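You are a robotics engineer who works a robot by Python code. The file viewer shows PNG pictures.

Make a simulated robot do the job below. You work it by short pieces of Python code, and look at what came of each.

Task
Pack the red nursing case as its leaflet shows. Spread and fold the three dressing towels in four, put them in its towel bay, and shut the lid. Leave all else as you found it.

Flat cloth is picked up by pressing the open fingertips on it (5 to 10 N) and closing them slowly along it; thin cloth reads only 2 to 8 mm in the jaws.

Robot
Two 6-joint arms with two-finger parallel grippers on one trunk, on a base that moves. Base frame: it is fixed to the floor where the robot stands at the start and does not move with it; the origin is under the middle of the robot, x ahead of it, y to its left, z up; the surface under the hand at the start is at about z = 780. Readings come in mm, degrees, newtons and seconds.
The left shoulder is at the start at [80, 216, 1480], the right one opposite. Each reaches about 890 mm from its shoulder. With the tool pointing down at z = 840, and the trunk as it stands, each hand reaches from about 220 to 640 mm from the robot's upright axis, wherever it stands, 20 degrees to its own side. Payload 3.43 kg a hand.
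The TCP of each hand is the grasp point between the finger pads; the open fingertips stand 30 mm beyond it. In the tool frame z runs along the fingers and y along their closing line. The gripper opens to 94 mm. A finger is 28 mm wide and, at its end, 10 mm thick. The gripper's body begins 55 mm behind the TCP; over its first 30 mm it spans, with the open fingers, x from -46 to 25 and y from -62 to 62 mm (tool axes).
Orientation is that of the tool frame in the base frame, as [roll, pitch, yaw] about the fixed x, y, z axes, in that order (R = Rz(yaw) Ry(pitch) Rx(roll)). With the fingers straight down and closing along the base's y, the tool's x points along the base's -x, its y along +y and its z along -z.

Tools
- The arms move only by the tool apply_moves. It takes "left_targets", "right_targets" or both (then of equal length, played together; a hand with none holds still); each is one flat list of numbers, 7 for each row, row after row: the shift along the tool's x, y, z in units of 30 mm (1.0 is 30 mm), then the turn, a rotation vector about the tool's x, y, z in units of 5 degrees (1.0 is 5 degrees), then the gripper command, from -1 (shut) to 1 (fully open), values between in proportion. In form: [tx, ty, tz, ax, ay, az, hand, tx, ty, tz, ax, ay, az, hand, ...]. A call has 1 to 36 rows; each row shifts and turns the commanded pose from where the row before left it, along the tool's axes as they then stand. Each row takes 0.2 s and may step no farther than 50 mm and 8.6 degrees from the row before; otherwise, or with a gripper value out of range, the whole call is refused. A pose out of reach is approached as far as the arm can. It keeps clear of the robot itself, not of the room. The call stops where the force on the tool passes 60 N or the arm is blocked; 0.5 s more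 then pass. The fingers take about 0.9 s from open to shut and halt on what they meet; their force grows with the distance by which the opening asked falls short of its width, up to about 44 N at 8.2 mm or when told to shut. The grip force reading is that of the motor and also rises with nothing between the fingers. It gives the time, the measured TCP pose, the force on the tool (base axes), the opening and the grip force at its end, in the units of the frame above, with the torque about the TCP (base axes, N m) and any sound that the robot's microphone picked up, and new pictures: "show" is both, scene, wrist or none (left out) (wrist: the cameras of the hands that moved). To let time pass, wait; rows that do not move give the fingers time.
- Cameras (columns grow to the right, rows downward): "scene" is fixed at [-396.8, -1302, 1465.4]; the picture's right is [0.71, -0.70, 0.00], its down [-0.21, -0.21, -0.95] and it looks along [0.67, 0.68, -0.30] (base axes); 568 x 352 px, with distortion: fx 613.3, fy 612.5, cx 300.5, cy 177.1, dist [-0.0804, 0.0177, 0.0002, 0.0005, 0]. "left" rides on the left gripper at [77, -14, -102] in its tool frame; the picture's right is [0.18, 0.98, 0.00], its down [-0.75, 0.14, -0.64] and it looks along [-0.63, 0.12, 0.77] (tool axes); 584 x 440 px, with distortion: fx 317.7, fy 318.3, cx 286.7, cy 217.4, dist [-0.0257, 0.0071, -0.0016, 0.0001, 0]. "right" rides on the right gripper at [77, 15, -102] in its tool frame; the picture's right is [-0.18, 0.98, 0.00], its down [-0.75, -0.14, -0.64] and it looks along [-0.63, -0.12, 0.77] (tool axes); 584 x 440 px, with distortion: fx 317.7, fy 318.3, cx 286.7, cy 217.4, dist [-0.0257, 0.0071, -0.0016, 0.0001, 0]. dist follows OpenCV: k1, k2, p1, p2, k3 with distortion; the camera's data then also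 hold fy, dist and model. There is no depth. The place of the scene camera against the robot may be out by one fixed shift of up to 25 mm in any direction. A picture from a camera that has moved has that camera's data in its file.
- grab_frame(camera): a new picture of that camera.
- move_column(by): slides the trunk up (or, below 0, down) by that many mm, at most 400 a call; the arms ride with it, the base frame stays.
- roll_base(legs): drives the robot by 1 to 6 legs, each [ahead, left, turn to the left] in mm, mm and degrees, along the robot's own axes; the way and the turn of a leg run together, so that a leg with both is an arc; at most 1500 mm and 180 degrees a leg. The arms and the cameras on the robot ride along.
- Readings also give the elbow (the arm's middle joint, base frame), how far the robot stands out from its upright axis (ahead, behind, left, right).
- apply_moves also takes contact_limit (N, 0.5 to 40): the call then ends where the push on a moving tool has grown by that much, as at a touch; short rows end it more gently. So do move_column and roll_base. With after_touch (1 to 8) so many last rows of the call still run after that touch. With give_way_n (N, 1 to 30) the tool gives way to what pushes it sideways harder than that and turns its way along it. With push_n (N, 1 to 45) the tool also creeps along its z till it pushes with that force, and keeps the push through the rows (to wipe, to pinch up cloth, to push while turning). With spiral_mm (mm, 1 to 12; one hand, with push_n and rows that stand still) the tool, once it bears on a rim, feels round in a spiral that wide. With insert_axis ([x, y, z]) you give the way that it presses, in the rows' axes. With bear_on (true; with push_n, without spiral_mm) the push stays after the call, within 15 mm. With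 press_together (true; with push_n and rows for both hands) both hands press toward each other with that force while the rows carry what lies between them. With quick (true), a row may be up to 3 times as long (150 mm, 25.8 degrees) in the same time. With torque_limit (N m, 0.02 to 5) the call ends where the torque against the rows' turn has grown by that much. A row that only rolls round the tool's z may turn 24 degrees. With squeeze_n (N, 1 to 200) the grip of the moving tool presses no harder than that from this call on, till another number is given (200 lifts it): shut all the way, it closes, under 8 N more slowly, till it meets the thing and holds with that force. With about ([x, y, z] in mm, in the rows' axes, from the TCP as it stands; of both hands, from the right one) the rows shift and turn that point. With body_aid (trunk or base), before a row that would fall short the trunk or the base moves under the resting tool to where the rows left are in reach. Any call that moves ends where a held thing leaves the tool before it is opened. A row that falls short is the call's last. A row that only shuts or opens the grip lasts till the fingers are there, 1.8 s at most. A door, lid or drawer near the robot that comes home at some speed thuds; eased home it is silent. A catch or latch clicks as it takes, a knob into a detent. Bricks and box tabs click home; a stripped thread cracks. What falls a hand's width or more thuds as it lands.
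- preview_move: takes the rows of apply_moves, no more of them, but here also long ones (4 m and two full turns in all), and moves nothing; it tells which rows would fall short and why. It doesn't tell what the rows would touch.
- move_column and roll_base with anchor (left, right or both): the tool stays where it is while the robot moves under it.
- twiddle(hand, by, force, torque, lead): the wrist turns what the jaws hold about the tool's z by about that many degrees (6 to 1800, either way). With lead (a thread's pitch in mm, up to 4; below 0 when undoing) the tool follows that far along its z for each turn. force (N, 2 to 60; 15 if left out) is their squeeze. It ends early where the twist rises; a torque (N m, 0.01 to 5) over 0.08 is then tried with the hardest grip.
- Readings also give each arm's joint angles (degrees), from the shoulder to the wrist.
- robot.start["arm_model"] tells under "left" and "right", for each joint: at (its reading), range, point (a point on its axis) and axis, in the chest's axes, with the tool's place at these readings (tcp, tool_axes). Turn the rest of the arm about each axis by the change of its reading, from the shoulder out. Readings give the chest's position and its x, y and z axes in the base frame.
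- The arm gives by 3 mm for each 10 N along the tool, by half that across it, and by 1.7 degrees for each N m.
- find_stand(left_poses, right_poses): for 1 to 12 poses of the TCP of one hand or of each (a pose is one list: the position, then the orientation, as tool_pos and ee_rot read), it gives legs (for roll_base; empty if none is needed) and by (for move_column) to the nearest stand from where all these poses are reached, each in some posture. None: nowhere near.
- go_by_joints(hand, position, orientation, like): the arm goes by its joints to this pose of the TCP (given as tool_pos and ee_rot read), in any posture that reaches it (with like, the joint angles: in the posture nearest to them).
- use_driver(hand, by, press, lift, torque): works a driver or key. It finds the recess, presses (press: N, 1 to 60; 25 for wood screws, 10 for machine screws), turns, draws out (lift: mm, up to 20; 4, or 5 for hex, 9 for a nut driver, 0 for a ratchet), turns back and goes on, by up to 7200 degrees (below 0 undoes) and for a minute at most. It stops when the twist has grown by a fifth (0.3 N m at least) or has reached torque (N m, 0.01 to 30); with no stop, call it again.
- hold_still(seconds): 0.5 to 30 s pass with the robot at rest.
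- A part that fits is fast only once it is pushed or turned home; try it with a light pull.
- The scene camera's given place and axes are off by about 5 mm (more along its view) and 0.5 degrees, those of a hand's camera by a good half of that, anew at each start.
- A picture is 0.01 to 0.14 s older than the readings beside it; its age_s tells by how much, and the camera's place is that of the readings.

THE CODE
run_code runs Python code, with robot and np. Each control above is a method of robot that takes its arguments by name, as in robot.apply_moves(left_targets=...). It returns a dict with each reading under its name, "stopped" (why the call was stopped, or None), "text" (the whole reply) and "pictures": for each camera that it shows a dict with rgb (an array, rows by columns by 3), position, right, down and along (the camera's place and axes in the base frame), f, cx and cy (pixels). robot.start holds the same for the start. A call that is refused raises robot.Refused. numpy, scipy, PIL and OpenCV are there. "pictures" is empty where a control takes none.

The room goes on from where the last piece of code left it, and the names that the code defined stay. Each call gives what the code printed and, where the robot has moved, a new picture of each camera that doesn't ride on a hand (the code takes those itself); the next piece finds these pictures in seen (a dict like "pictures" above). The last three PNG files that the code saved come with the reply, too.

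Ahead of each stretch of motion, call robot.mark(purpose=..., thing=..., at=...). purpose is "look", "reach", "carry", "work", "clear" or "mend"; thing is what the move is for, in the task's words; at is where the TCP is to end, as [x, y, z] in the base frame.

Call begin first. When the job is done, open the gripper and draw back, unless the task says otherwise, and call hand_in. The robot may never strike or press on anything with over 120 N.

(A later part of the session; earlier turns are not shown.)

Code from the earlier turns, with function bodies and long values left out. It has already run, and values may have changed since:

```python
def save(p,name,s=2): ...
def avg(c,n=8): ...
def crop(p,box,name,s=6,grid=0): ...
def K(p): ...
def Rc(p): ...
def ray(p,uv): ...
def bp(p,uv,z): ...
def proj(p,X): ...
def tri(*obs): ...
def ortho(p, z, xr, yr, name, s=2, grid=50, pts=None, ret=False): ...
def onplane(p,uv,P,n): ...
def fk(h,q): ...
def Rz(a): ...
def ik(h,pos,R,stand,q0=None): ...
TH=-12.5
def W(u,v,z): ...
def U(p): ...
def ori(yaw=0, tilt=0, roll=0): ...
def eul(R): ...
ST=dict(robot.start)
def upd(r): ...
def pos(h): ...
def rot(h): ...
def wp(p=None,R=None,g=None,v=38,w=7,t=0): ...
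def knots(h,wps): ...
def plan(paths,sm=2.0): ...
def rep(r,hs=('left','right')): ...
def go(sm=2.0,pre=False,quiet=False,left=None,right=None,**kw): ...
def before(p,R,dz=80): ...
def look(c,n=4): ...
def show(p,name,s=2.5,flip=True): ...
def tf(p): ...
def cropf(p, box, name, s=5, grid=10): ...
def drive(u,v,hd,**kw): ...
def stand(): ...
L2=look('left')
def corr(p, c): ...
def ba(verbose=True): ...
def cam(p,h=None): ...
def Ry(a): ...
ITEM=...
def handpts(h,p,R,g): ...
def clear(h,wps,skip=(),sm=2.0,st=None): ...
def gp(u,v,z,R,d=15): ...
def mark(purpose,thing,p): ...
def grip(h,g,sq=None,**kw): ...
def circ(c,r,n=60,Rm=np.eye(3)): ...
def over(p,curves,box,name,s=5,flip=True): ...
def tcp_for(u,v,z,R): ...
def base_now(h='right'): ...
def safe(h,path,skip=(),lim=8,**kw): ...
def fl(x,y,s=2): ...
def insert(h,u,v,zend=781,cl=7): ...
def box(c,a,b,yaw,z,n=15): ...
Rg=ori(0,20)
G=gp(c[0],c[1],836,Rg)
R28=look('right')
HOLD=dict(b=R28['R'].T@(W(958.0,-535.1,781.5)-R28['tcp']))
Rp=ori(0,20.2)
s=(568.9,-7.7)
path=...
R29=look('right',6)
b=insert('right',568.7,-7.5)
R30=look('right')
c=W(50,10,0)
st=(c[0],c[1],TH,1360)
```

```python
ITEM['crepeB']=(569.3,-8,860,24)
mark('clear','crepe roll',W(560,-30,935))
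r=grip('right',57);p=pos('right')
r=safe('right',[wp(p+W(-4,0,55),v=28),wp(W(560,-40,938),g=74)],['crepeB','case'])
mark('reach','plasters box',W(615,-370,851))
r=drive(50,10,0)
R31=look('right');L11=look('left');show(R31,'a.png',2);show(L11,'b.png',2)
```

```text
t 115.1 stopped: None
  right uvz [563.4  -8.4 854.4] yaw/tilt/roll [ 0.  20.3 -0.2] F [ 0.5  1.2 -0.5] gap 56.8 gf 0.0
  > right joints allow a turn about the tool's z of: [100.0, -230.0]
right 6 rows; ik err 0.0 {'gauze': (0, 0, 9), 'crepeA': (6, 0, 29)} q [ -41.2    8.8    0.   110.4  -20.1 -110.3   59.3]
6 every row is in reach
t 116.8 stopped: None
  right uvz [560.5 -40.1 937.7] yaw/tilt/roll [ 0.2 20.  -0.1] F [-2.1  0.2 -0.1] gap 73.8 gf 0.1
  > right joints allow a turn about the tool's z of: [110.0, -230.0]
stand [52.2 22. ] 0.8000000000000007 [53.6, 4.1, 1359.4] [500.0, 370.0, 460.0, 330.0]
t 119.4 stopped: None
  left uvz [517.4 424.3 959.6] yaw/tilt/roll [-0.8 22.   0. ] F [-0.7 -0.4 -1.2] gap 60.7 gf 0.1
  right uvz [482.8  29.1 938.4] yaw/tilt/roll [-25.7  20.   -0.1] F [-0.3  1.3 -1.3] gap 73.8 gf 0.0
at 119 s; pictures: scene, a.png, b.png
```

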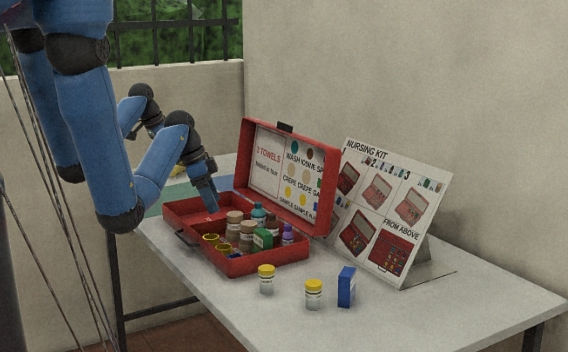

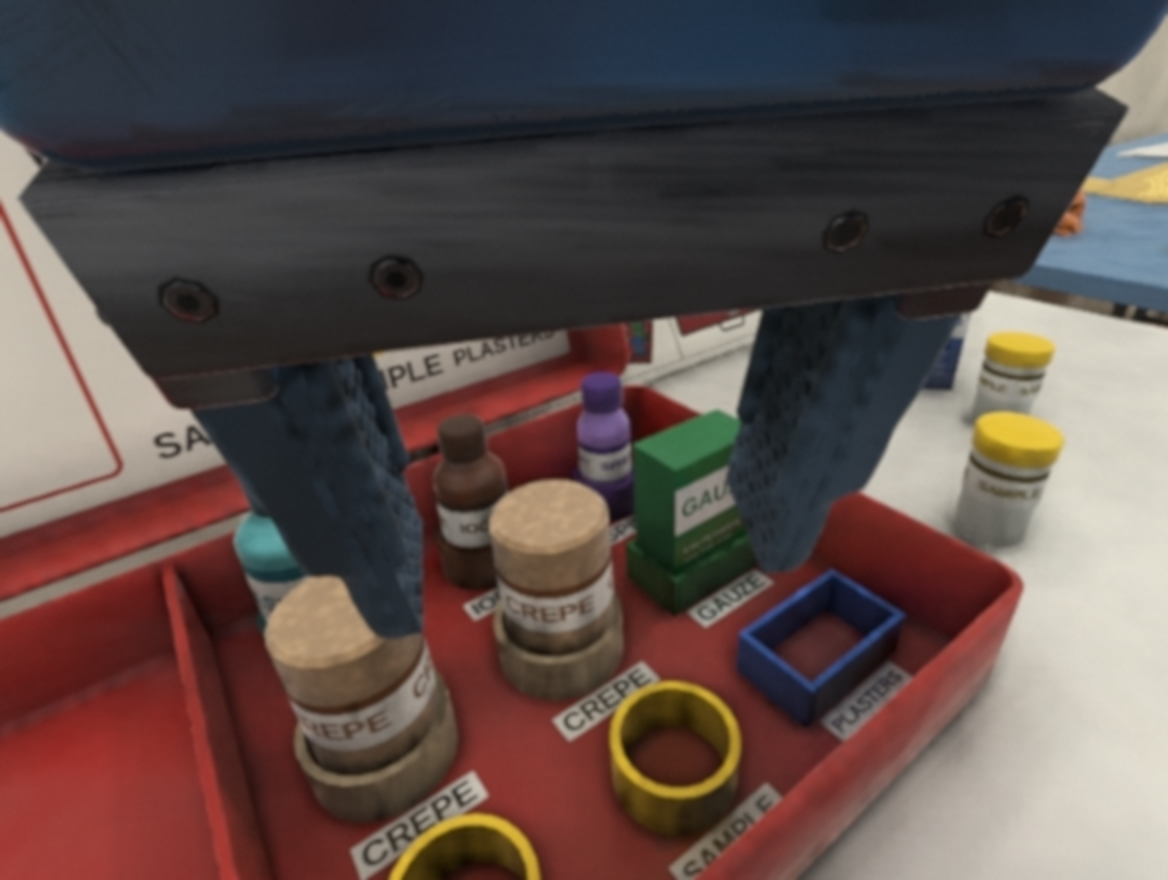

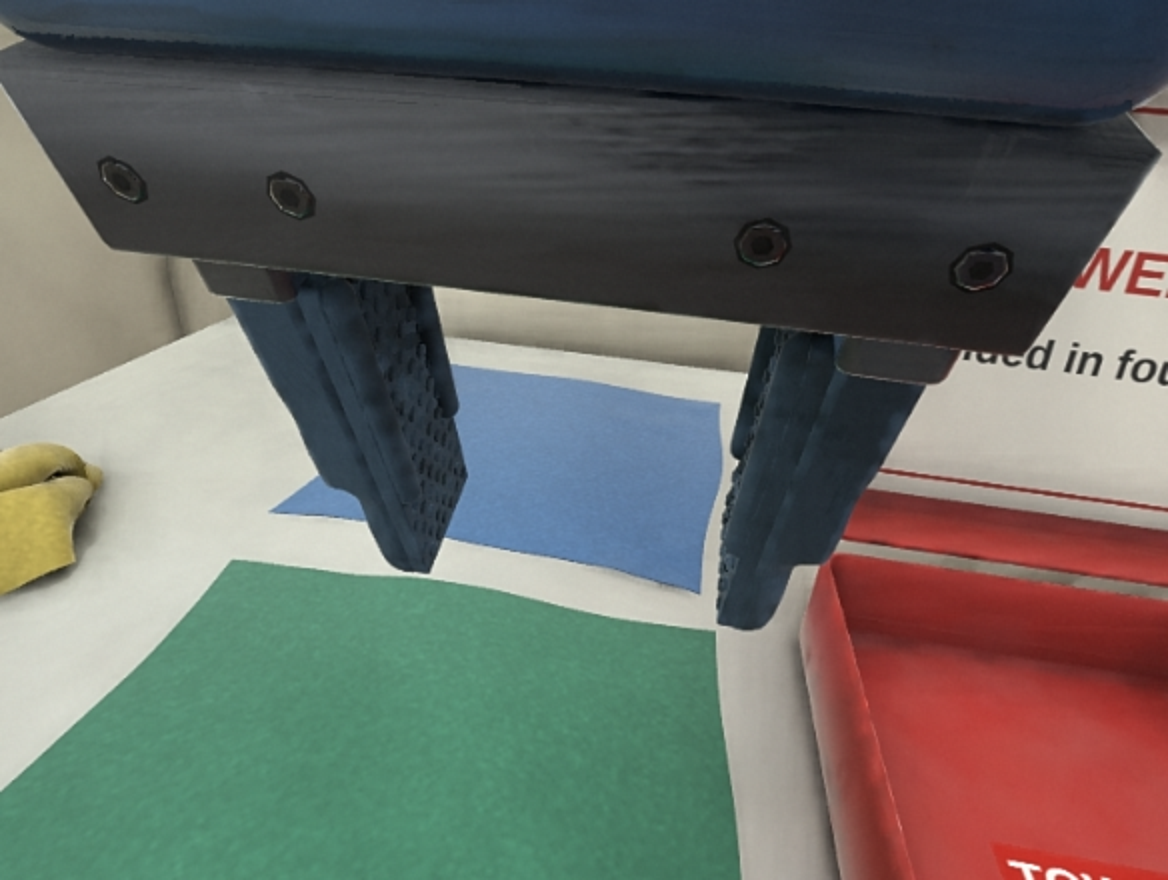

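```python
ortho(cam(R31),809,(460,540),(-140,110),'a.png',5,20)
Rg=ori(-50.7,20);c=np.array([624,-379.2,858.7]);G=gp(c[0],c[1],837,Rg)
path=[wp(W(540,-180,938),ori(-38,20),76,v=45),wp(G+W(-12,14,72),Rg,76,v=40)]
r=safe('right',path)
R32=look('right')
over(R32,[box(c,26.5,51,-50.7,c[2]),box(c,26.5,51,-50.7,782)],(190,0,390,220),'b.png',4)
```

```text
right 12 rows; ik err 0.0 {'pl': (33, 11, 2), 'gauze': (42, 4, 23)} q [ 15.7  16.5   0.   97.  -11.6 -97.   32.7]
12 every row is in reach
t 122.2 stopped: None
  right uvz [ 608.4 -360.5  923.2] yaw/tilt/roll [-50.6  20.2  -0.1] F [ 0.3 -0.2 -0.9] gap 76.8 gf 0.1
  > right joints allow a turn about the tool's z of: [130.0, -200.0]
at 122 s; pictures: scene, a.png, b.png
```

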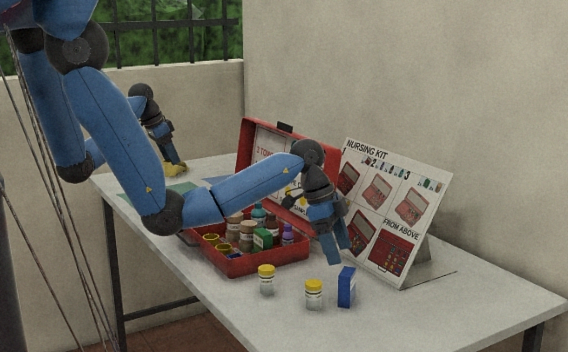

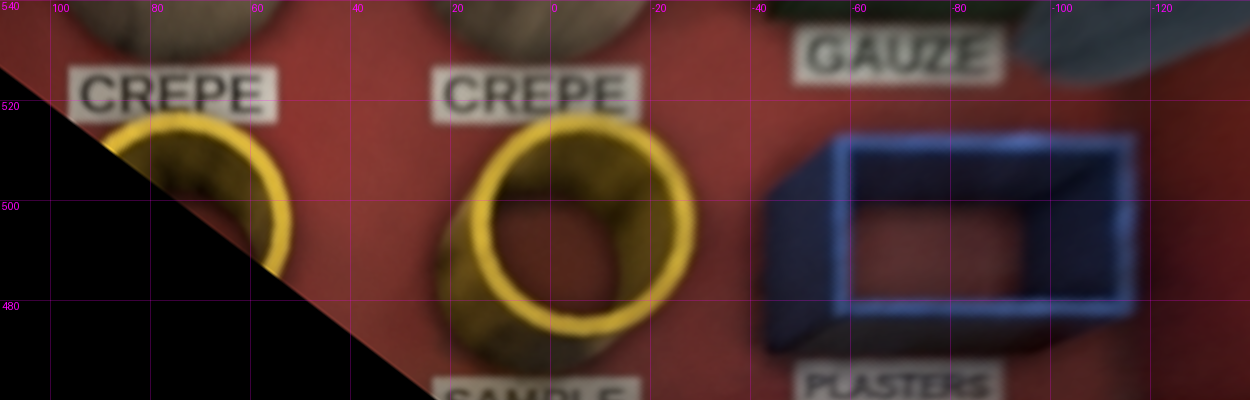

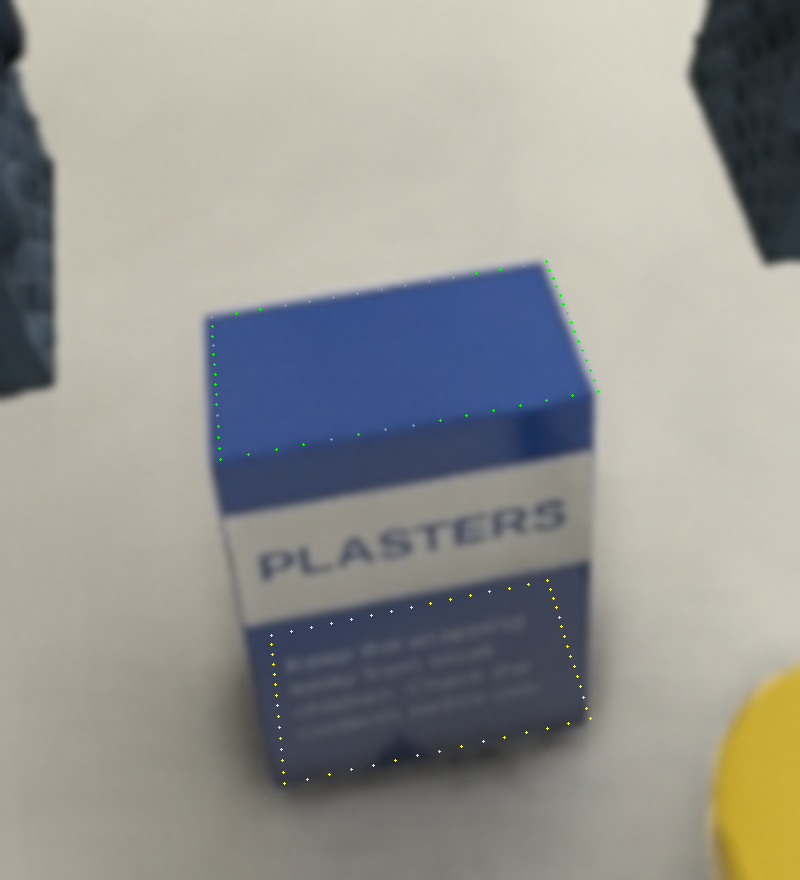

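```python
c=np.array([624.5,-378.8,858.7]);G=gp(c[0],c[1],837,Rg)
r=safe('right',[wp(G+[0,0,25],Rg,76,v=25),wp(G,v=14)],['pl'])
r=grip('right',0,20)
R33=look('right')
over(R33,[box(c,26.5,51,-50.7,c[2]),box(c,26.5,51,-50.7,782)],(190,30,390,280),'b.png',4)
```

```text
right 6 rows; ik err 0.0 {'s2': (32, 4, 10)} q [ 17.   17.    0.   83.3 -11.3 -83.6  34.1]
6 every row is in reach
t 123.9 stopped: None
  right uvz [ 621.8 -374.7  851.3] yaw/tilt/roll [-50.7  19.9  -0. ] F [0.1 1.  1.5] gap 76.8 gf 0.0
  > right joints allow a turn about the tool's z of: [130.0, -200.0]
t 125.7 stopped: None
  right uvz [ 621.6 -374.5  851.2] yaw/tilt/roll [-50.7  19.9  -0.1] F [-1.5  2.4  0.9] gap 54.6 gf 16.8
  > right joints allow a turn about the tool's z of: [130.0, -200.0]
at 126 s; pictures: scene, b.png
```

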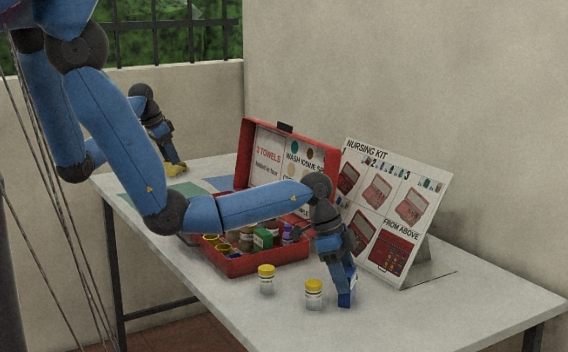

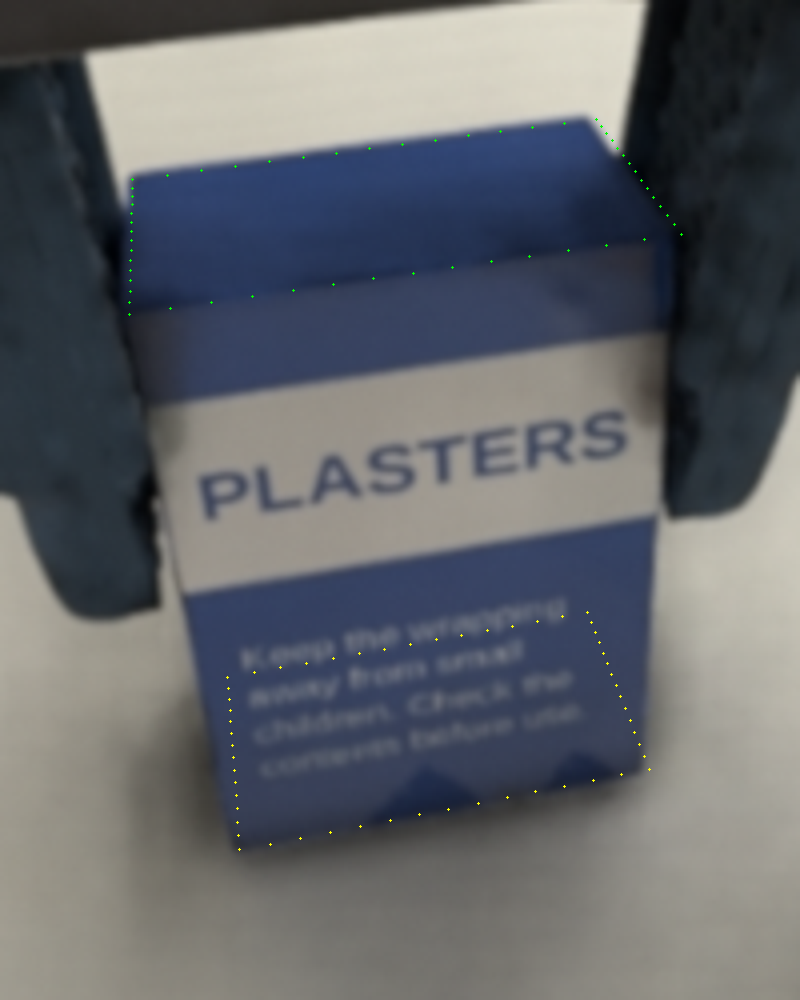

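```python
HOLD=dict(b=R33['R'].T@(W(625.1,-378.3,781.5)-R33['tcp']));print(HOLD)
ITEM.pop('pl');Rp=ori(0,19.9);s=(495.2,-87.6)
mark('carry','plasters box',tcp_for(*s,786,Rp))
path=[wp(W(615,-360,935),ori(-47,20),v=30),wp(W(530,-200,948),ori(-15,20),v=40),wp(tcp_for(494,-95,872,Rp),Rp,v=36),wp(tcp_for(495,-87.6,845,Rp),v=22),wp(tcp_for(*s,816,Rp),v=14)]
r=safe('right',path)
R34=look('right',6);b=base_now();print(b)
over(R34,[box(b,26.5,51,0,b[2]),box(s,36,60,0,809)],(190,10,390,280),'b.png',4)
```

```text
{'b': array([18.9,  0.4, 67.3])}
right 16 rows; ik err 0.0 {'case': (10, 15, 2), 's2': (36, 0, 11), 'gauze': (28, 15, 0)} q [-19.2  -6.6   0.  118.3  -6.7 -92.9  18.6]
16 every row is in reach
t 129.1 stopped: None
  right uvz [489.7 -88.  886.2] yaw/tilt/roll [-0.2 19.9  0.2] F [ 0.4  0.2 -0.4] gap 54.6 gf 17.0
  > right joints allow a turn about the tool's z of: [150.0, -190.0]
[494.8 -87.3 816.5]
at 129 s; pictures: scene, b.png
```

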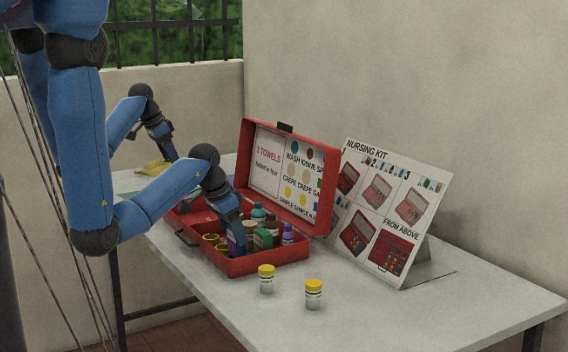

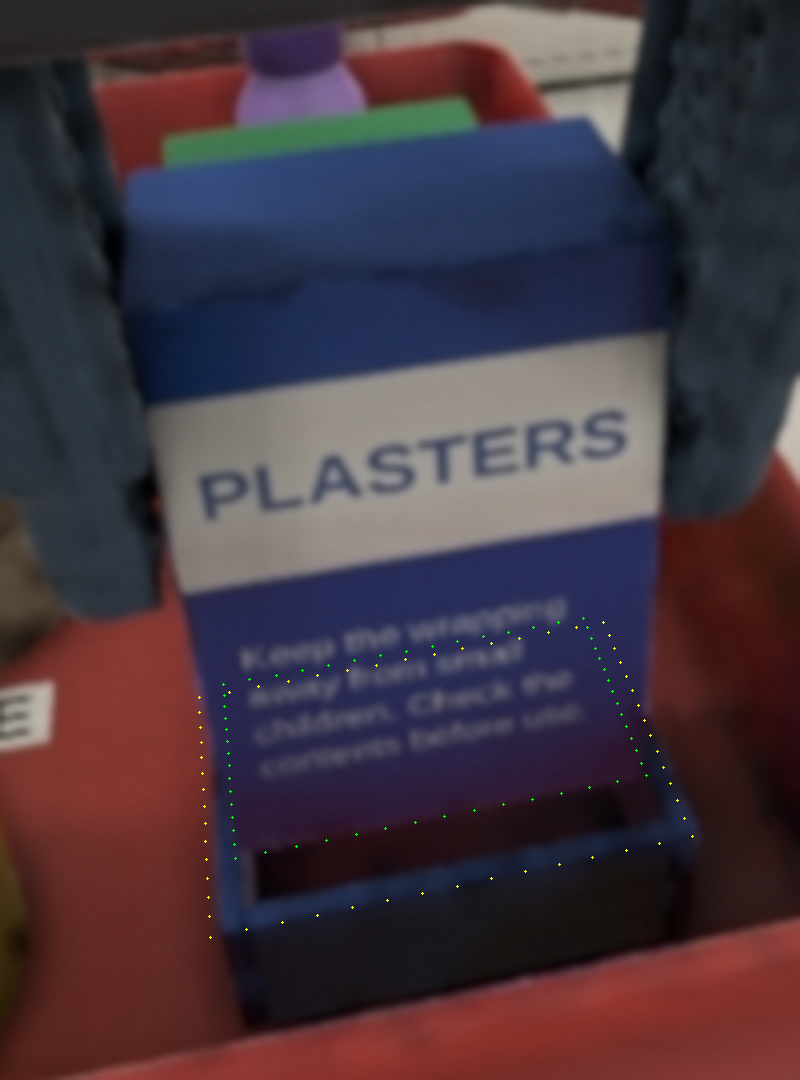

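```python
b=insert('right',495.1,-88.8)
R35=look('right');show(R35,'a.png',1.5)
```

```text
t 131.6 stopped: stopped in row 9 (right hand): the force on the tool changed by as much as was asked; the commanded pose now lies on the row's line, as far along as the tool got
  right uvz [490.5 -89.  855.9] yaw/tilt/roll [-0.1 20.1  0. ] F [-0.5  1.1  0.2] gap 54.6 gf 16.4
  > right joints allow a turn about the tool's z of: [150.0, -190.0]
  > stopped in row 9 (right hand): the force on the tool changed by as much as was asked; the commanded pose now lies on the row's line, as far along as the tool got
base [495.9 -88.6 786.2]
at 132 s; pictures: scene, a.png
```

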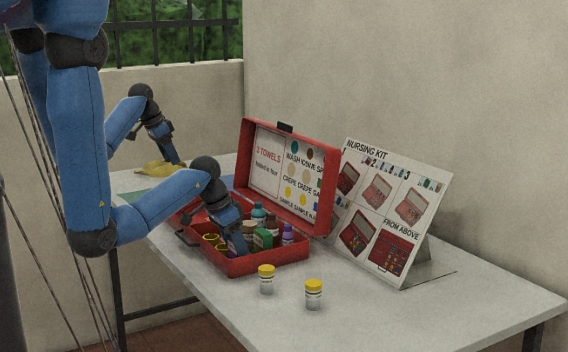

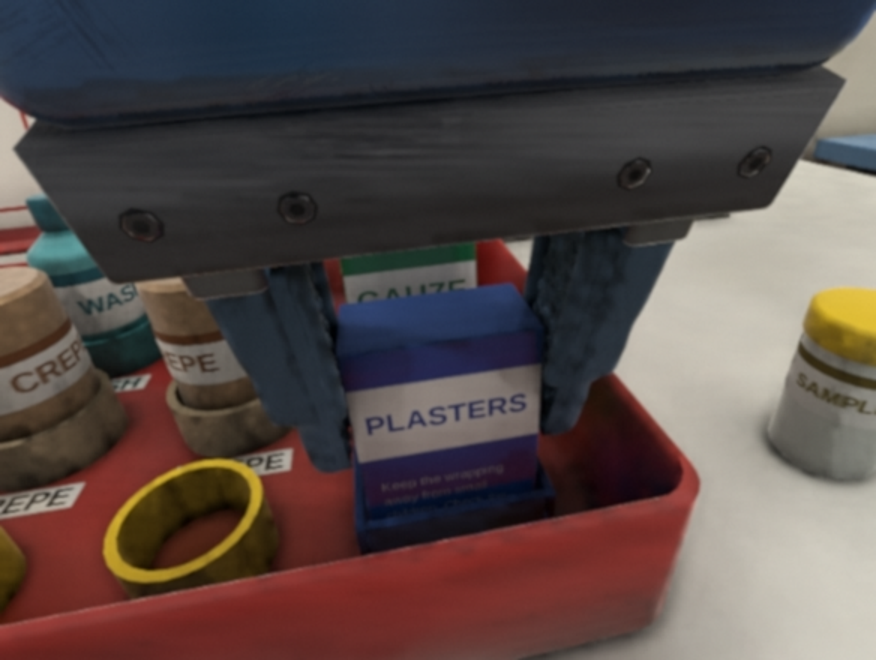

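```python
ITEM['pl']=(495.4,-88.5,863,28)
mark('clear','plasters box',W(486,-89,920))
r=grip('right',63)
Rg=ori(0,20);c=np.array([496.7,-238.4,842.7]);G=gp(c[0],c[1],832,Rg);p=pos('right')
mark('reach','sample jar',G)
path=[wp(p+W(-4,0,62),v=28),wp(W(484,-170,922),Rg,v=36),wp(W(480,-238,900),Rg,62,v=32)]
r=safe('right',path,['pl','case'])
R36=look('right')
over(R36,[circ([c[0],c[1],782],18),circ(c,19)],(190,0,390,220),'b.png',4)
```

```text
t 132.3 stopped: None
  right uvz [490.  -90.  855.6] yaw/tilt/roll [-0.1 20.2  0. ] F [-0.5  1.1 -0.8] gap 62.6 gf 0.0
  > right joints allow a turn about the tool's z of: [150.0, -190.0]
right 9 rows; ik err 0.0 {'s1': (27, 7, 2), 'gauze': (35, 0, 20), 'crepeB': (44, 0, 21)} q [ 10.2 -10.    0.  124.1   3.2 -94.4  -8.6]
9 every row is in reach
t 134.6 stopped: None
  right uvz [ 479.9 -237.2  900. ] yaw/tilt/roll [ 0.1 19.9 -0. ] F [1.2 1.6 0.2] gap 62.6 gf 0.0
  > right joints allow a turn about the tool's z of: [180.0, -160.0]
at 135 s; pictures: scene, b.png
```

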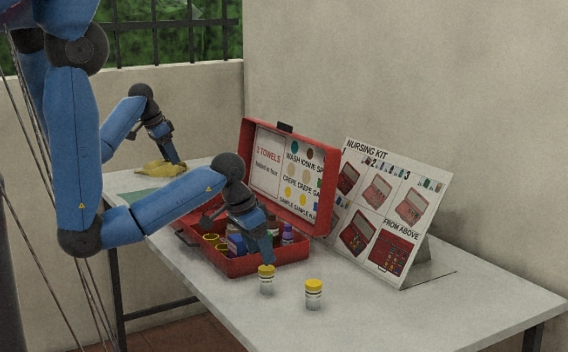

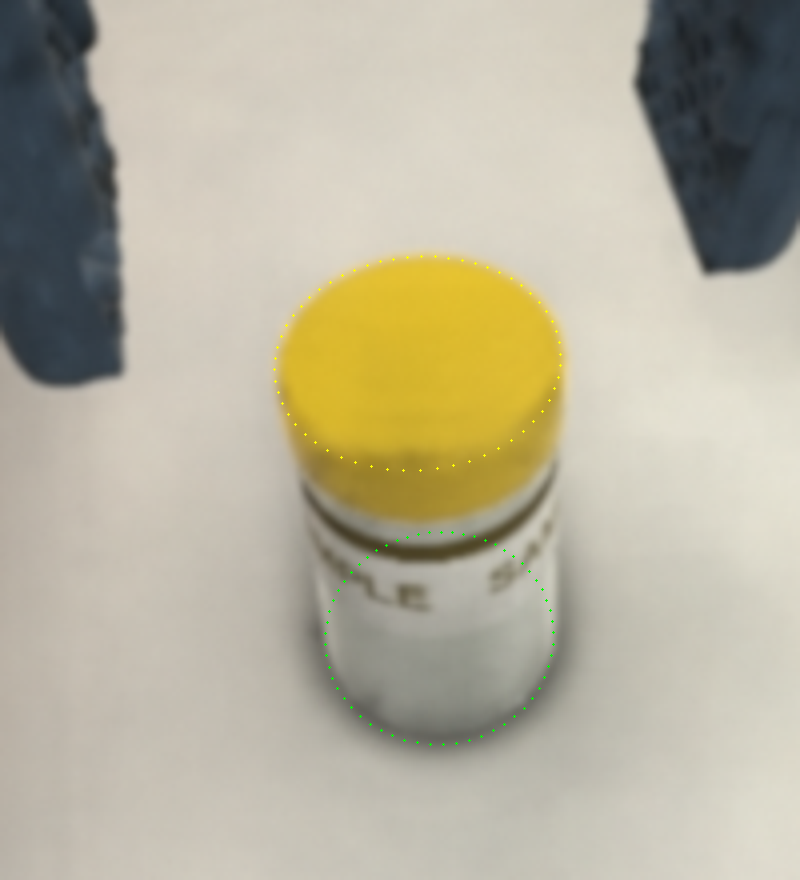

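```python
c=np.array([496.7,-238.7,843.5]);G=gp(c[0],c[1],832,Rg)
r=safe('right',[wp(G+[0,0,22],Rg,62,v=25),wp(G,v=14)],['s1'])
r=grip('right',0,20)
R37=look('right')
over(R37,[circ([c[0],c[1],782],18),circ(c,19)],(190,20,390,280),'b.png',4)
```

```text
right 5 rows; ik err 0.0 {'case': (42, 4, 31)} q [ 10.  -10.    0.  114.3   3.1 -84.5  -9. ]
5 every row is in reach
t 136.0 stopped: None
  right uvz [ 491.8 -239.1  845.5] yaw/tilt/roll [ 0.1 19.8 -0. ] F [-0.6  0.2  0.7] gap 62.6 gf 0.1
  > right joints allow a turn about the tool's z of: [180.0, -160.0]
t 138.0 stopped: None
  right uvz [ 492.3 -238.9  846.2] yaw/tilt/roll [ 0.1 19.8 -0. ] F [-0.5  1.   1.9] gap 37.4 gf 16.9
  > right joints allow a turn about the tool's z of: [180.0, -160.0]
at 138 s; pictures: scene, b.png
```

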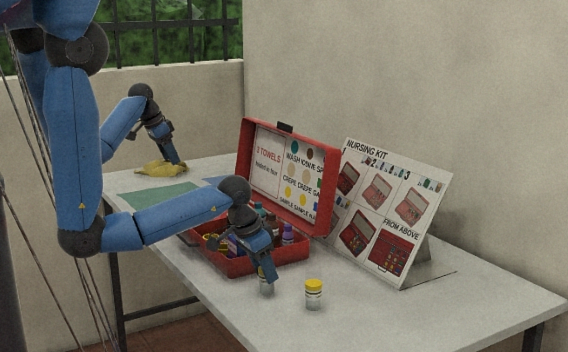

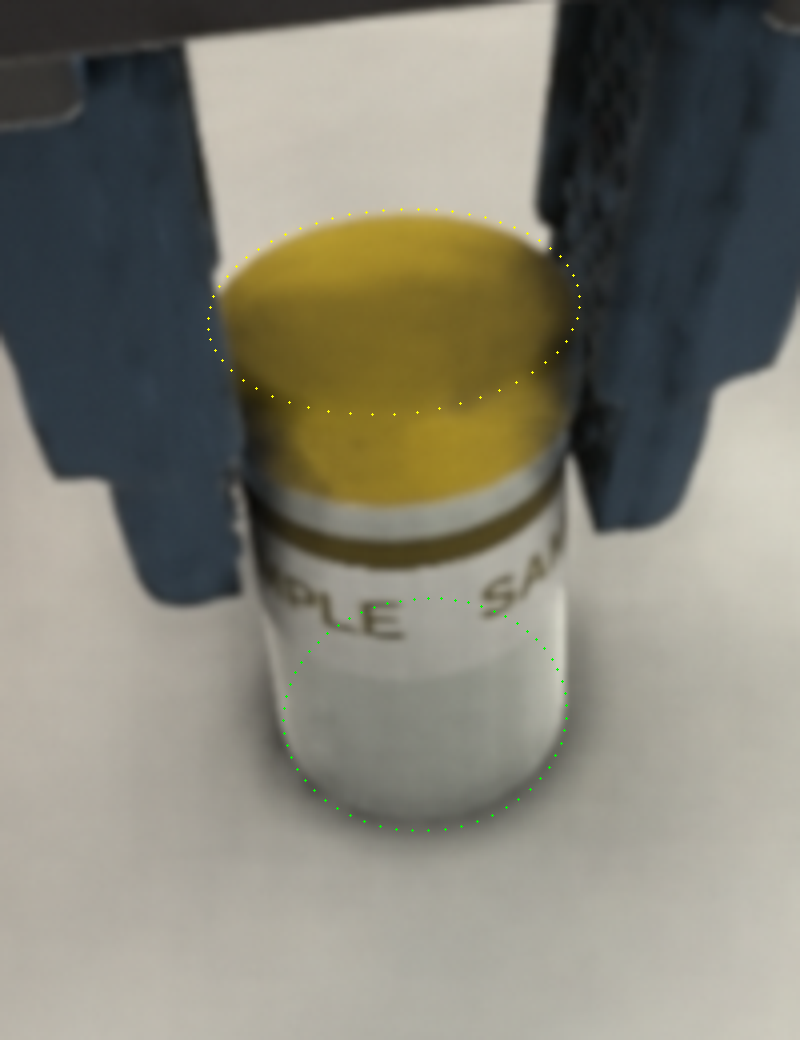

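```python
HOLD=dict(b=R37['R'].T@(W(496.7,-238.7,781.5)-R37['tcp']));print(HOLD)
ITEM.pop('s1');Rp=ori(0,19.8);s=(495.4,73.3)
mark('carry','sample jar',tcp_for(*s,786,Rp))
path=[wp(W(490,-232,925),Rp,v=30),wp(W(488,-170,952),v=36),wp(W(488,-20,950),v=42),wp(tcp_for(494,68,868,Rp),v=38),wp(tcp_for(495,73.3,845,Rp),v=22),wp(tcp_for(*s,816,Rp),v=14)]
r=safe('right',path)
R38=look('right',6);b=base_now();print(b)
over(R38,[circ(b,18),circ([*s,809],22.2),circ(b+[0,0,62],19)],(190,0,390,280),'a.png',4)
```

```text
{'b': array([17.8,  0.2, 62.4])}
right 16 rows; ik err 0.0 {'case': (5, 15, 2), 'crepeA': (31, 15, 0)} q [-42.    6.6   0.  102.6 -13.3 -94.3  40. ]
16 every row is in reach
t 141.5 stopped: None
  right uvz [491.5  73.1 880.9] yaw/tilt/roll [-0.1 20.   0.2] F [-0.2  2.2 -0.5] gap 37.4 gf 16.7
  > right joints allow a turn about the tool's z of: [130.0, -210.0]
[496.2  73.5 816.2]
at 142 s; pictures: scene, a.png
```

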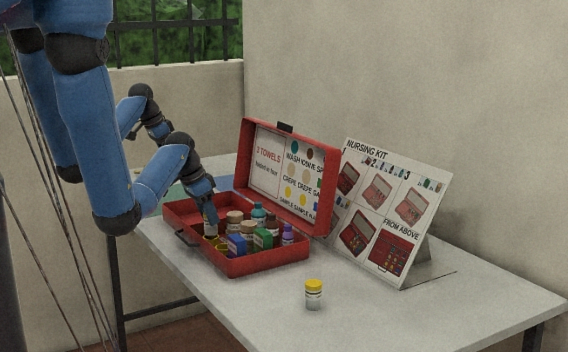

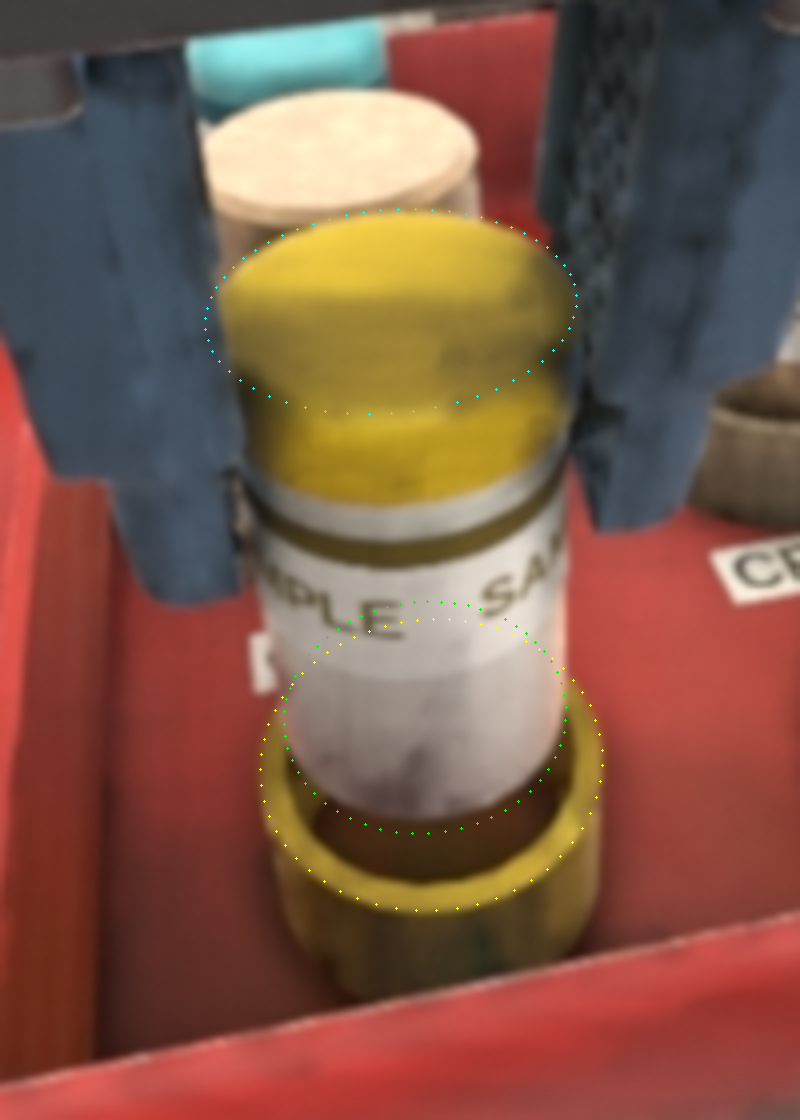

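```python
b=insert('right',494.9,73.3)
if b[2]<788.5:
    ITEM['sA']=(495.3,73.3,848,19)
    mark('clear','sample jar',W(486,73,910))
    r=grip('right',46)
    Rg=ori(-15,20);c=np.array([549.5,-357.0,843.5]);G=gp(c[0],c[1],832,Rg);p=pos('right')
    mark('reach','last sample jar',G)
    path=[wp(p+W(-4,0,58),v=28),wp(W(490,-20,925),ori(-3,20),v=40),wp(W(505,-200,925),ori(-10,20),62,v=45),wp(G+W(-12,3,54),Rg,62,v=38)]
    r=safe('right',path,['sA','case'])
    R39=look('right')
    over(R39,[circ([c[0],c[1],782],18),circ(c,19)],(190,0,390,220),'b.png',4)
```

```text
t 143.8 stopped: stopped in row 9 (right hand): the force on the tool changed by as much as was asked; the commanded pose now lies on the row's line, as far along as the tool got
  right uvz [490.6  72.7 851.3] yaw/tilt/roll [-0.2 20.   0.2] F [-2.5  1.3  0.8] gap 37.4 gf 16.6
  > right joints allow a turn about the tool's z of: [130.0, -210.0]
  > stopped in row 9 (right hand): the force on the tool changed by as much as was asked; the commanded pose now lies on the row's line, as far along as the tool got
base [495.2  73.1 786.6]
t 144.6 stopped: None
  right uvz [490.6  72.6 850.9] yaw/tilt/roll [-0.2 20.   0.2] F [-2.1  1.4 -0.4] gap 46.4 gf 0.0
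  > right joints allow a turn about the tool's z of: [130.0, -210.0]
right 15 rows; ik err 0.0 {'s2': (27, 13, 2), 'gauze': (41, 7, 21), 'crepeA': (36, 0, 20), 'pl': (28, 5, 3)} q [ 24.1   2.6   0.  111.    2.8 -93.8  -7.6]
15 every row is in reach
t 148.0 stopped: None
  right uvz [ 532.6 -353.3  901.4] yaw/tilt/roll [-15.   19.7  -0.2] F [-0.5 -0.5  0.4] gap 61.4 gf 0.0
  > right joints allow a turn about the tool's z of: [170.0, -160.0]
at 148 s; pictures: scene, b.png
```

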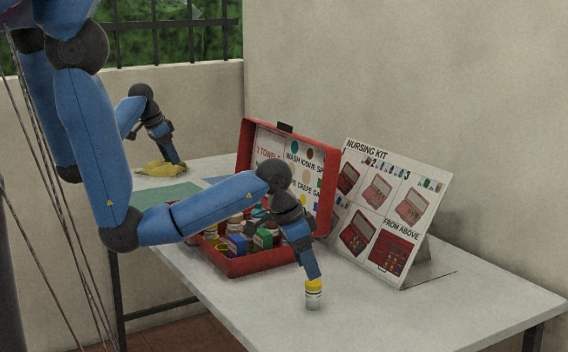

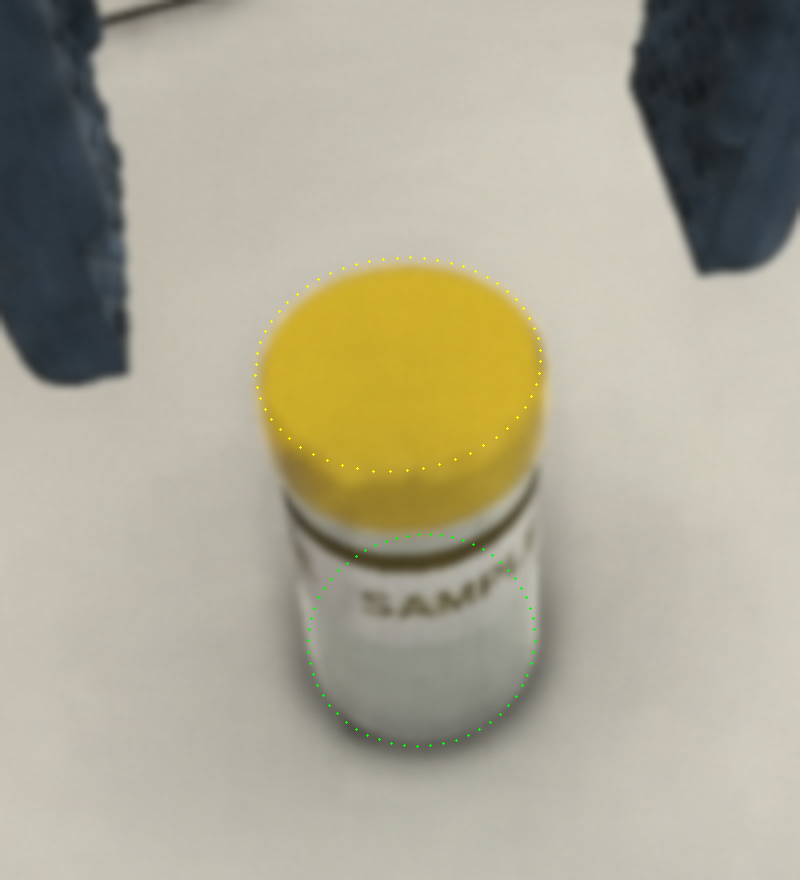

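```python
c=np.array([548.5,-357.2,843.5]);G=gp(c[0],c[1],832,Rg)
r=safe('right',[wp(G+[0,0,22],Rg,62,v=25),wp(G,v=14)],['s2'])
r=grip('right',0,20)
R40=look('right')
over(R40,[circ([c[0],c[1],782],18),circ(c,19)],(190,20,390,280),'b.png',3)
if 35<ST['right_finger_gap']<40:
    HOLD=dict(b=R40['R'].T@(W(c[0],c[1],781.5)-R40['tcp']));HOLD['b'][1]=0.2;print(HOLD)
    ITEM.pop('s2');Rp=ori(0,20);s=(495.2,-7.6)
    mark('carry','last sample jar',tcp_for(*s,786,Rp))
    path=[wp(W(535,-335,905),v=30),wp(W(500,-200,950),ori(-5,20),v=40),wp(W(488,-12,950),Rp,v=42),wp(tcp_for(495,-7.6,858,Rp),v=22),wp(tcp_for(*s,816,Rp),v=16)]
    r=safe('right',path)
    R41=look('right',6);b=base_now();print(b)
    over(R41,[circ(b,18),circ([*s,809],22.2),circ(b+[0,0,62],19)],(190,0,390,280),'a.png',4)
```

```text
right 5 rows; ik err 0.0 {} q [ 23.9   2.6   0.  101.1   2.8 -83.9  -7.9]
5 every row is in reach
t 149.3 stopped: None
  right uvz [ 543.6 -355.4  845.8] yaw/tilt/roll [-15.1  20.3   0.1] F [-0.3  0.2  1.7] gap 61.4 gf 0.2
  > right joints allow a turn about the tool's z of: [180.0, -160.0]
t 151.3 stopped: None
  right uvz [ 543.9 -354.8  846.4] yaw/tilt/roll [-15.1  20.3   0. ] F [-0.2  0.1  0.8] gap 37.6 gf 17.0
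  > right joints allow a turn about the tool's z of: [180.0, -160.0]
{'b': array([17.7,  0.2, 62.6])}
right 17 rows; ik err 0.0 {'case': (5, 16, 2), 'crepeB': (31, 15, 0), 'pl': (32, 16, 11)} q [-32.1  -1.2   0.  111.7 -10.7 -93.5  30.6]
17 every row is in reach
t 155.1 stopped: None
  right uvz [489.7  -8.5 880.5] yaw/tilt/roll [ 0.2 20.   0. ] F [ 0.  -0.1  0.2] gap 37.6 gf 17.3
  > right joints allow a turn about the tool's z of: [140.0, -200.0]
[494.4  -8.3 815.6]
at 155 s; pictures: scene, b.png, a.png
```

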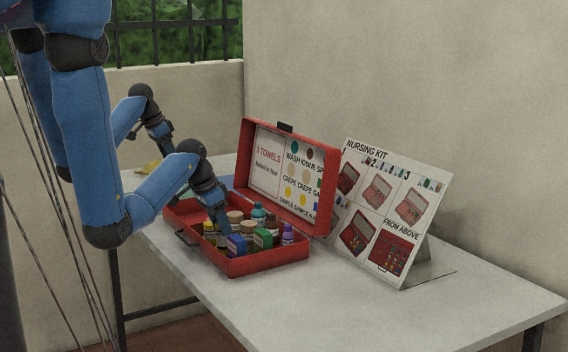

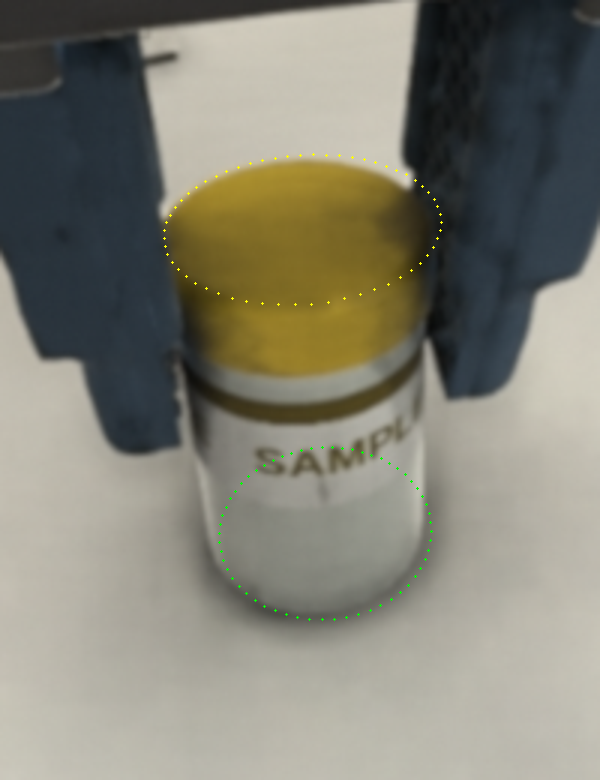

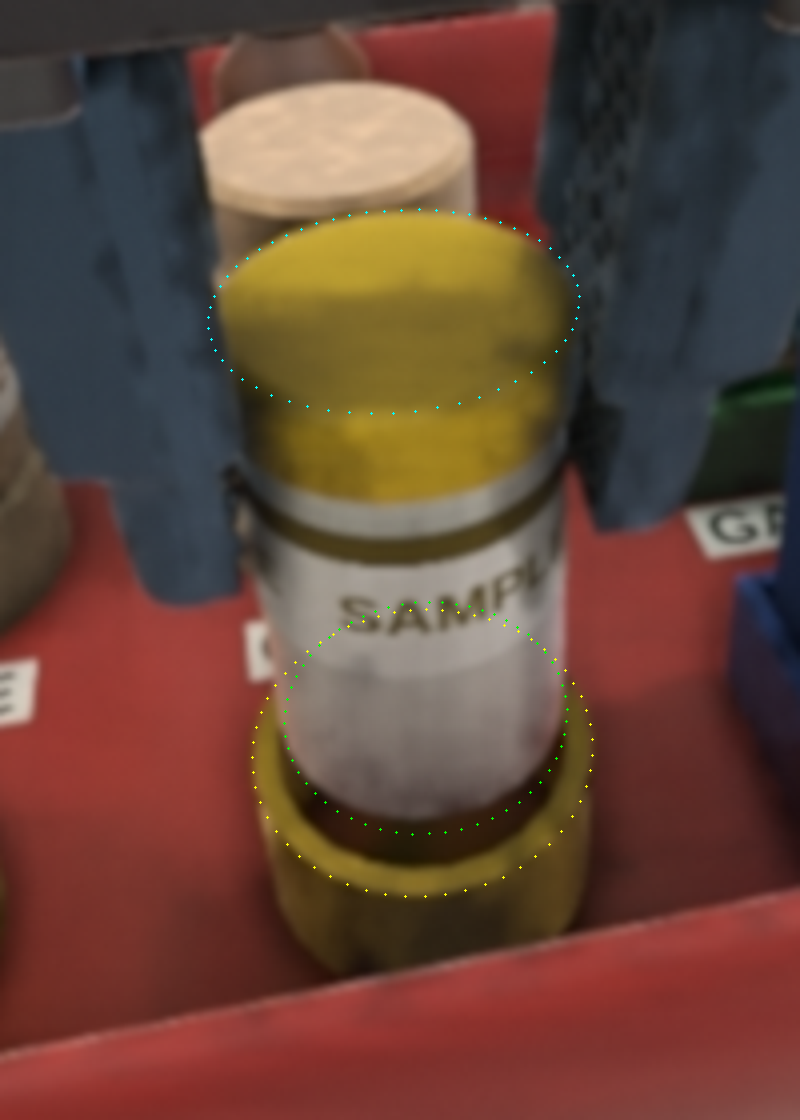

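```python
b=insert('right',494.7,-7.7)
if b[2]<788.5:
    ITEM['sB']=(495.3,-7.7,848,19)
    mark('clear','last sample jar',W(486,-8,910))
    r=grip('right',46)
R42=look('right');show(R42,'a.png',1.5)
ortho(cam(L2),782,(340,1080),(300,930),'b.png',1.8)
ortho(cam(L11),782,(340,1080),(100,930),'c.png',1.5)
```

```text
t 157.5 stopped: stopped in row 9 (right hand): the force on the tool changed by as much as was asked; the commanded pose now lies on the row's line, as far along as the tool got
  right uvz [489.9  -8.2 851.3] yaw/tilt/roll [ 0.2 20.   0. ] F [-0.4  0.7  1.5] gap 37.6 gf 17.4
  > right joints allow a turn about the tool's z of: [140.0, -200.0]
  > stopped in row 9 (right hand): the force on the tool changed by as much as was asked; the commanded pose now lies on the row's line, as far along as the tool got
base [494.6  -7.9 786.4]
t 158.2 stopped: None
  right uvz [489.9  -8.2 850.9] yaw/tilt/roll [ 0.2 20.   0. ] F [0.2 0.8 0.5] gap 45.6 gf 0.0
  > right joints allow a turn about the tool's z of: [140.0, -200.0]
at 158 s; pictures: scene, a.png, b.png, c.png
```

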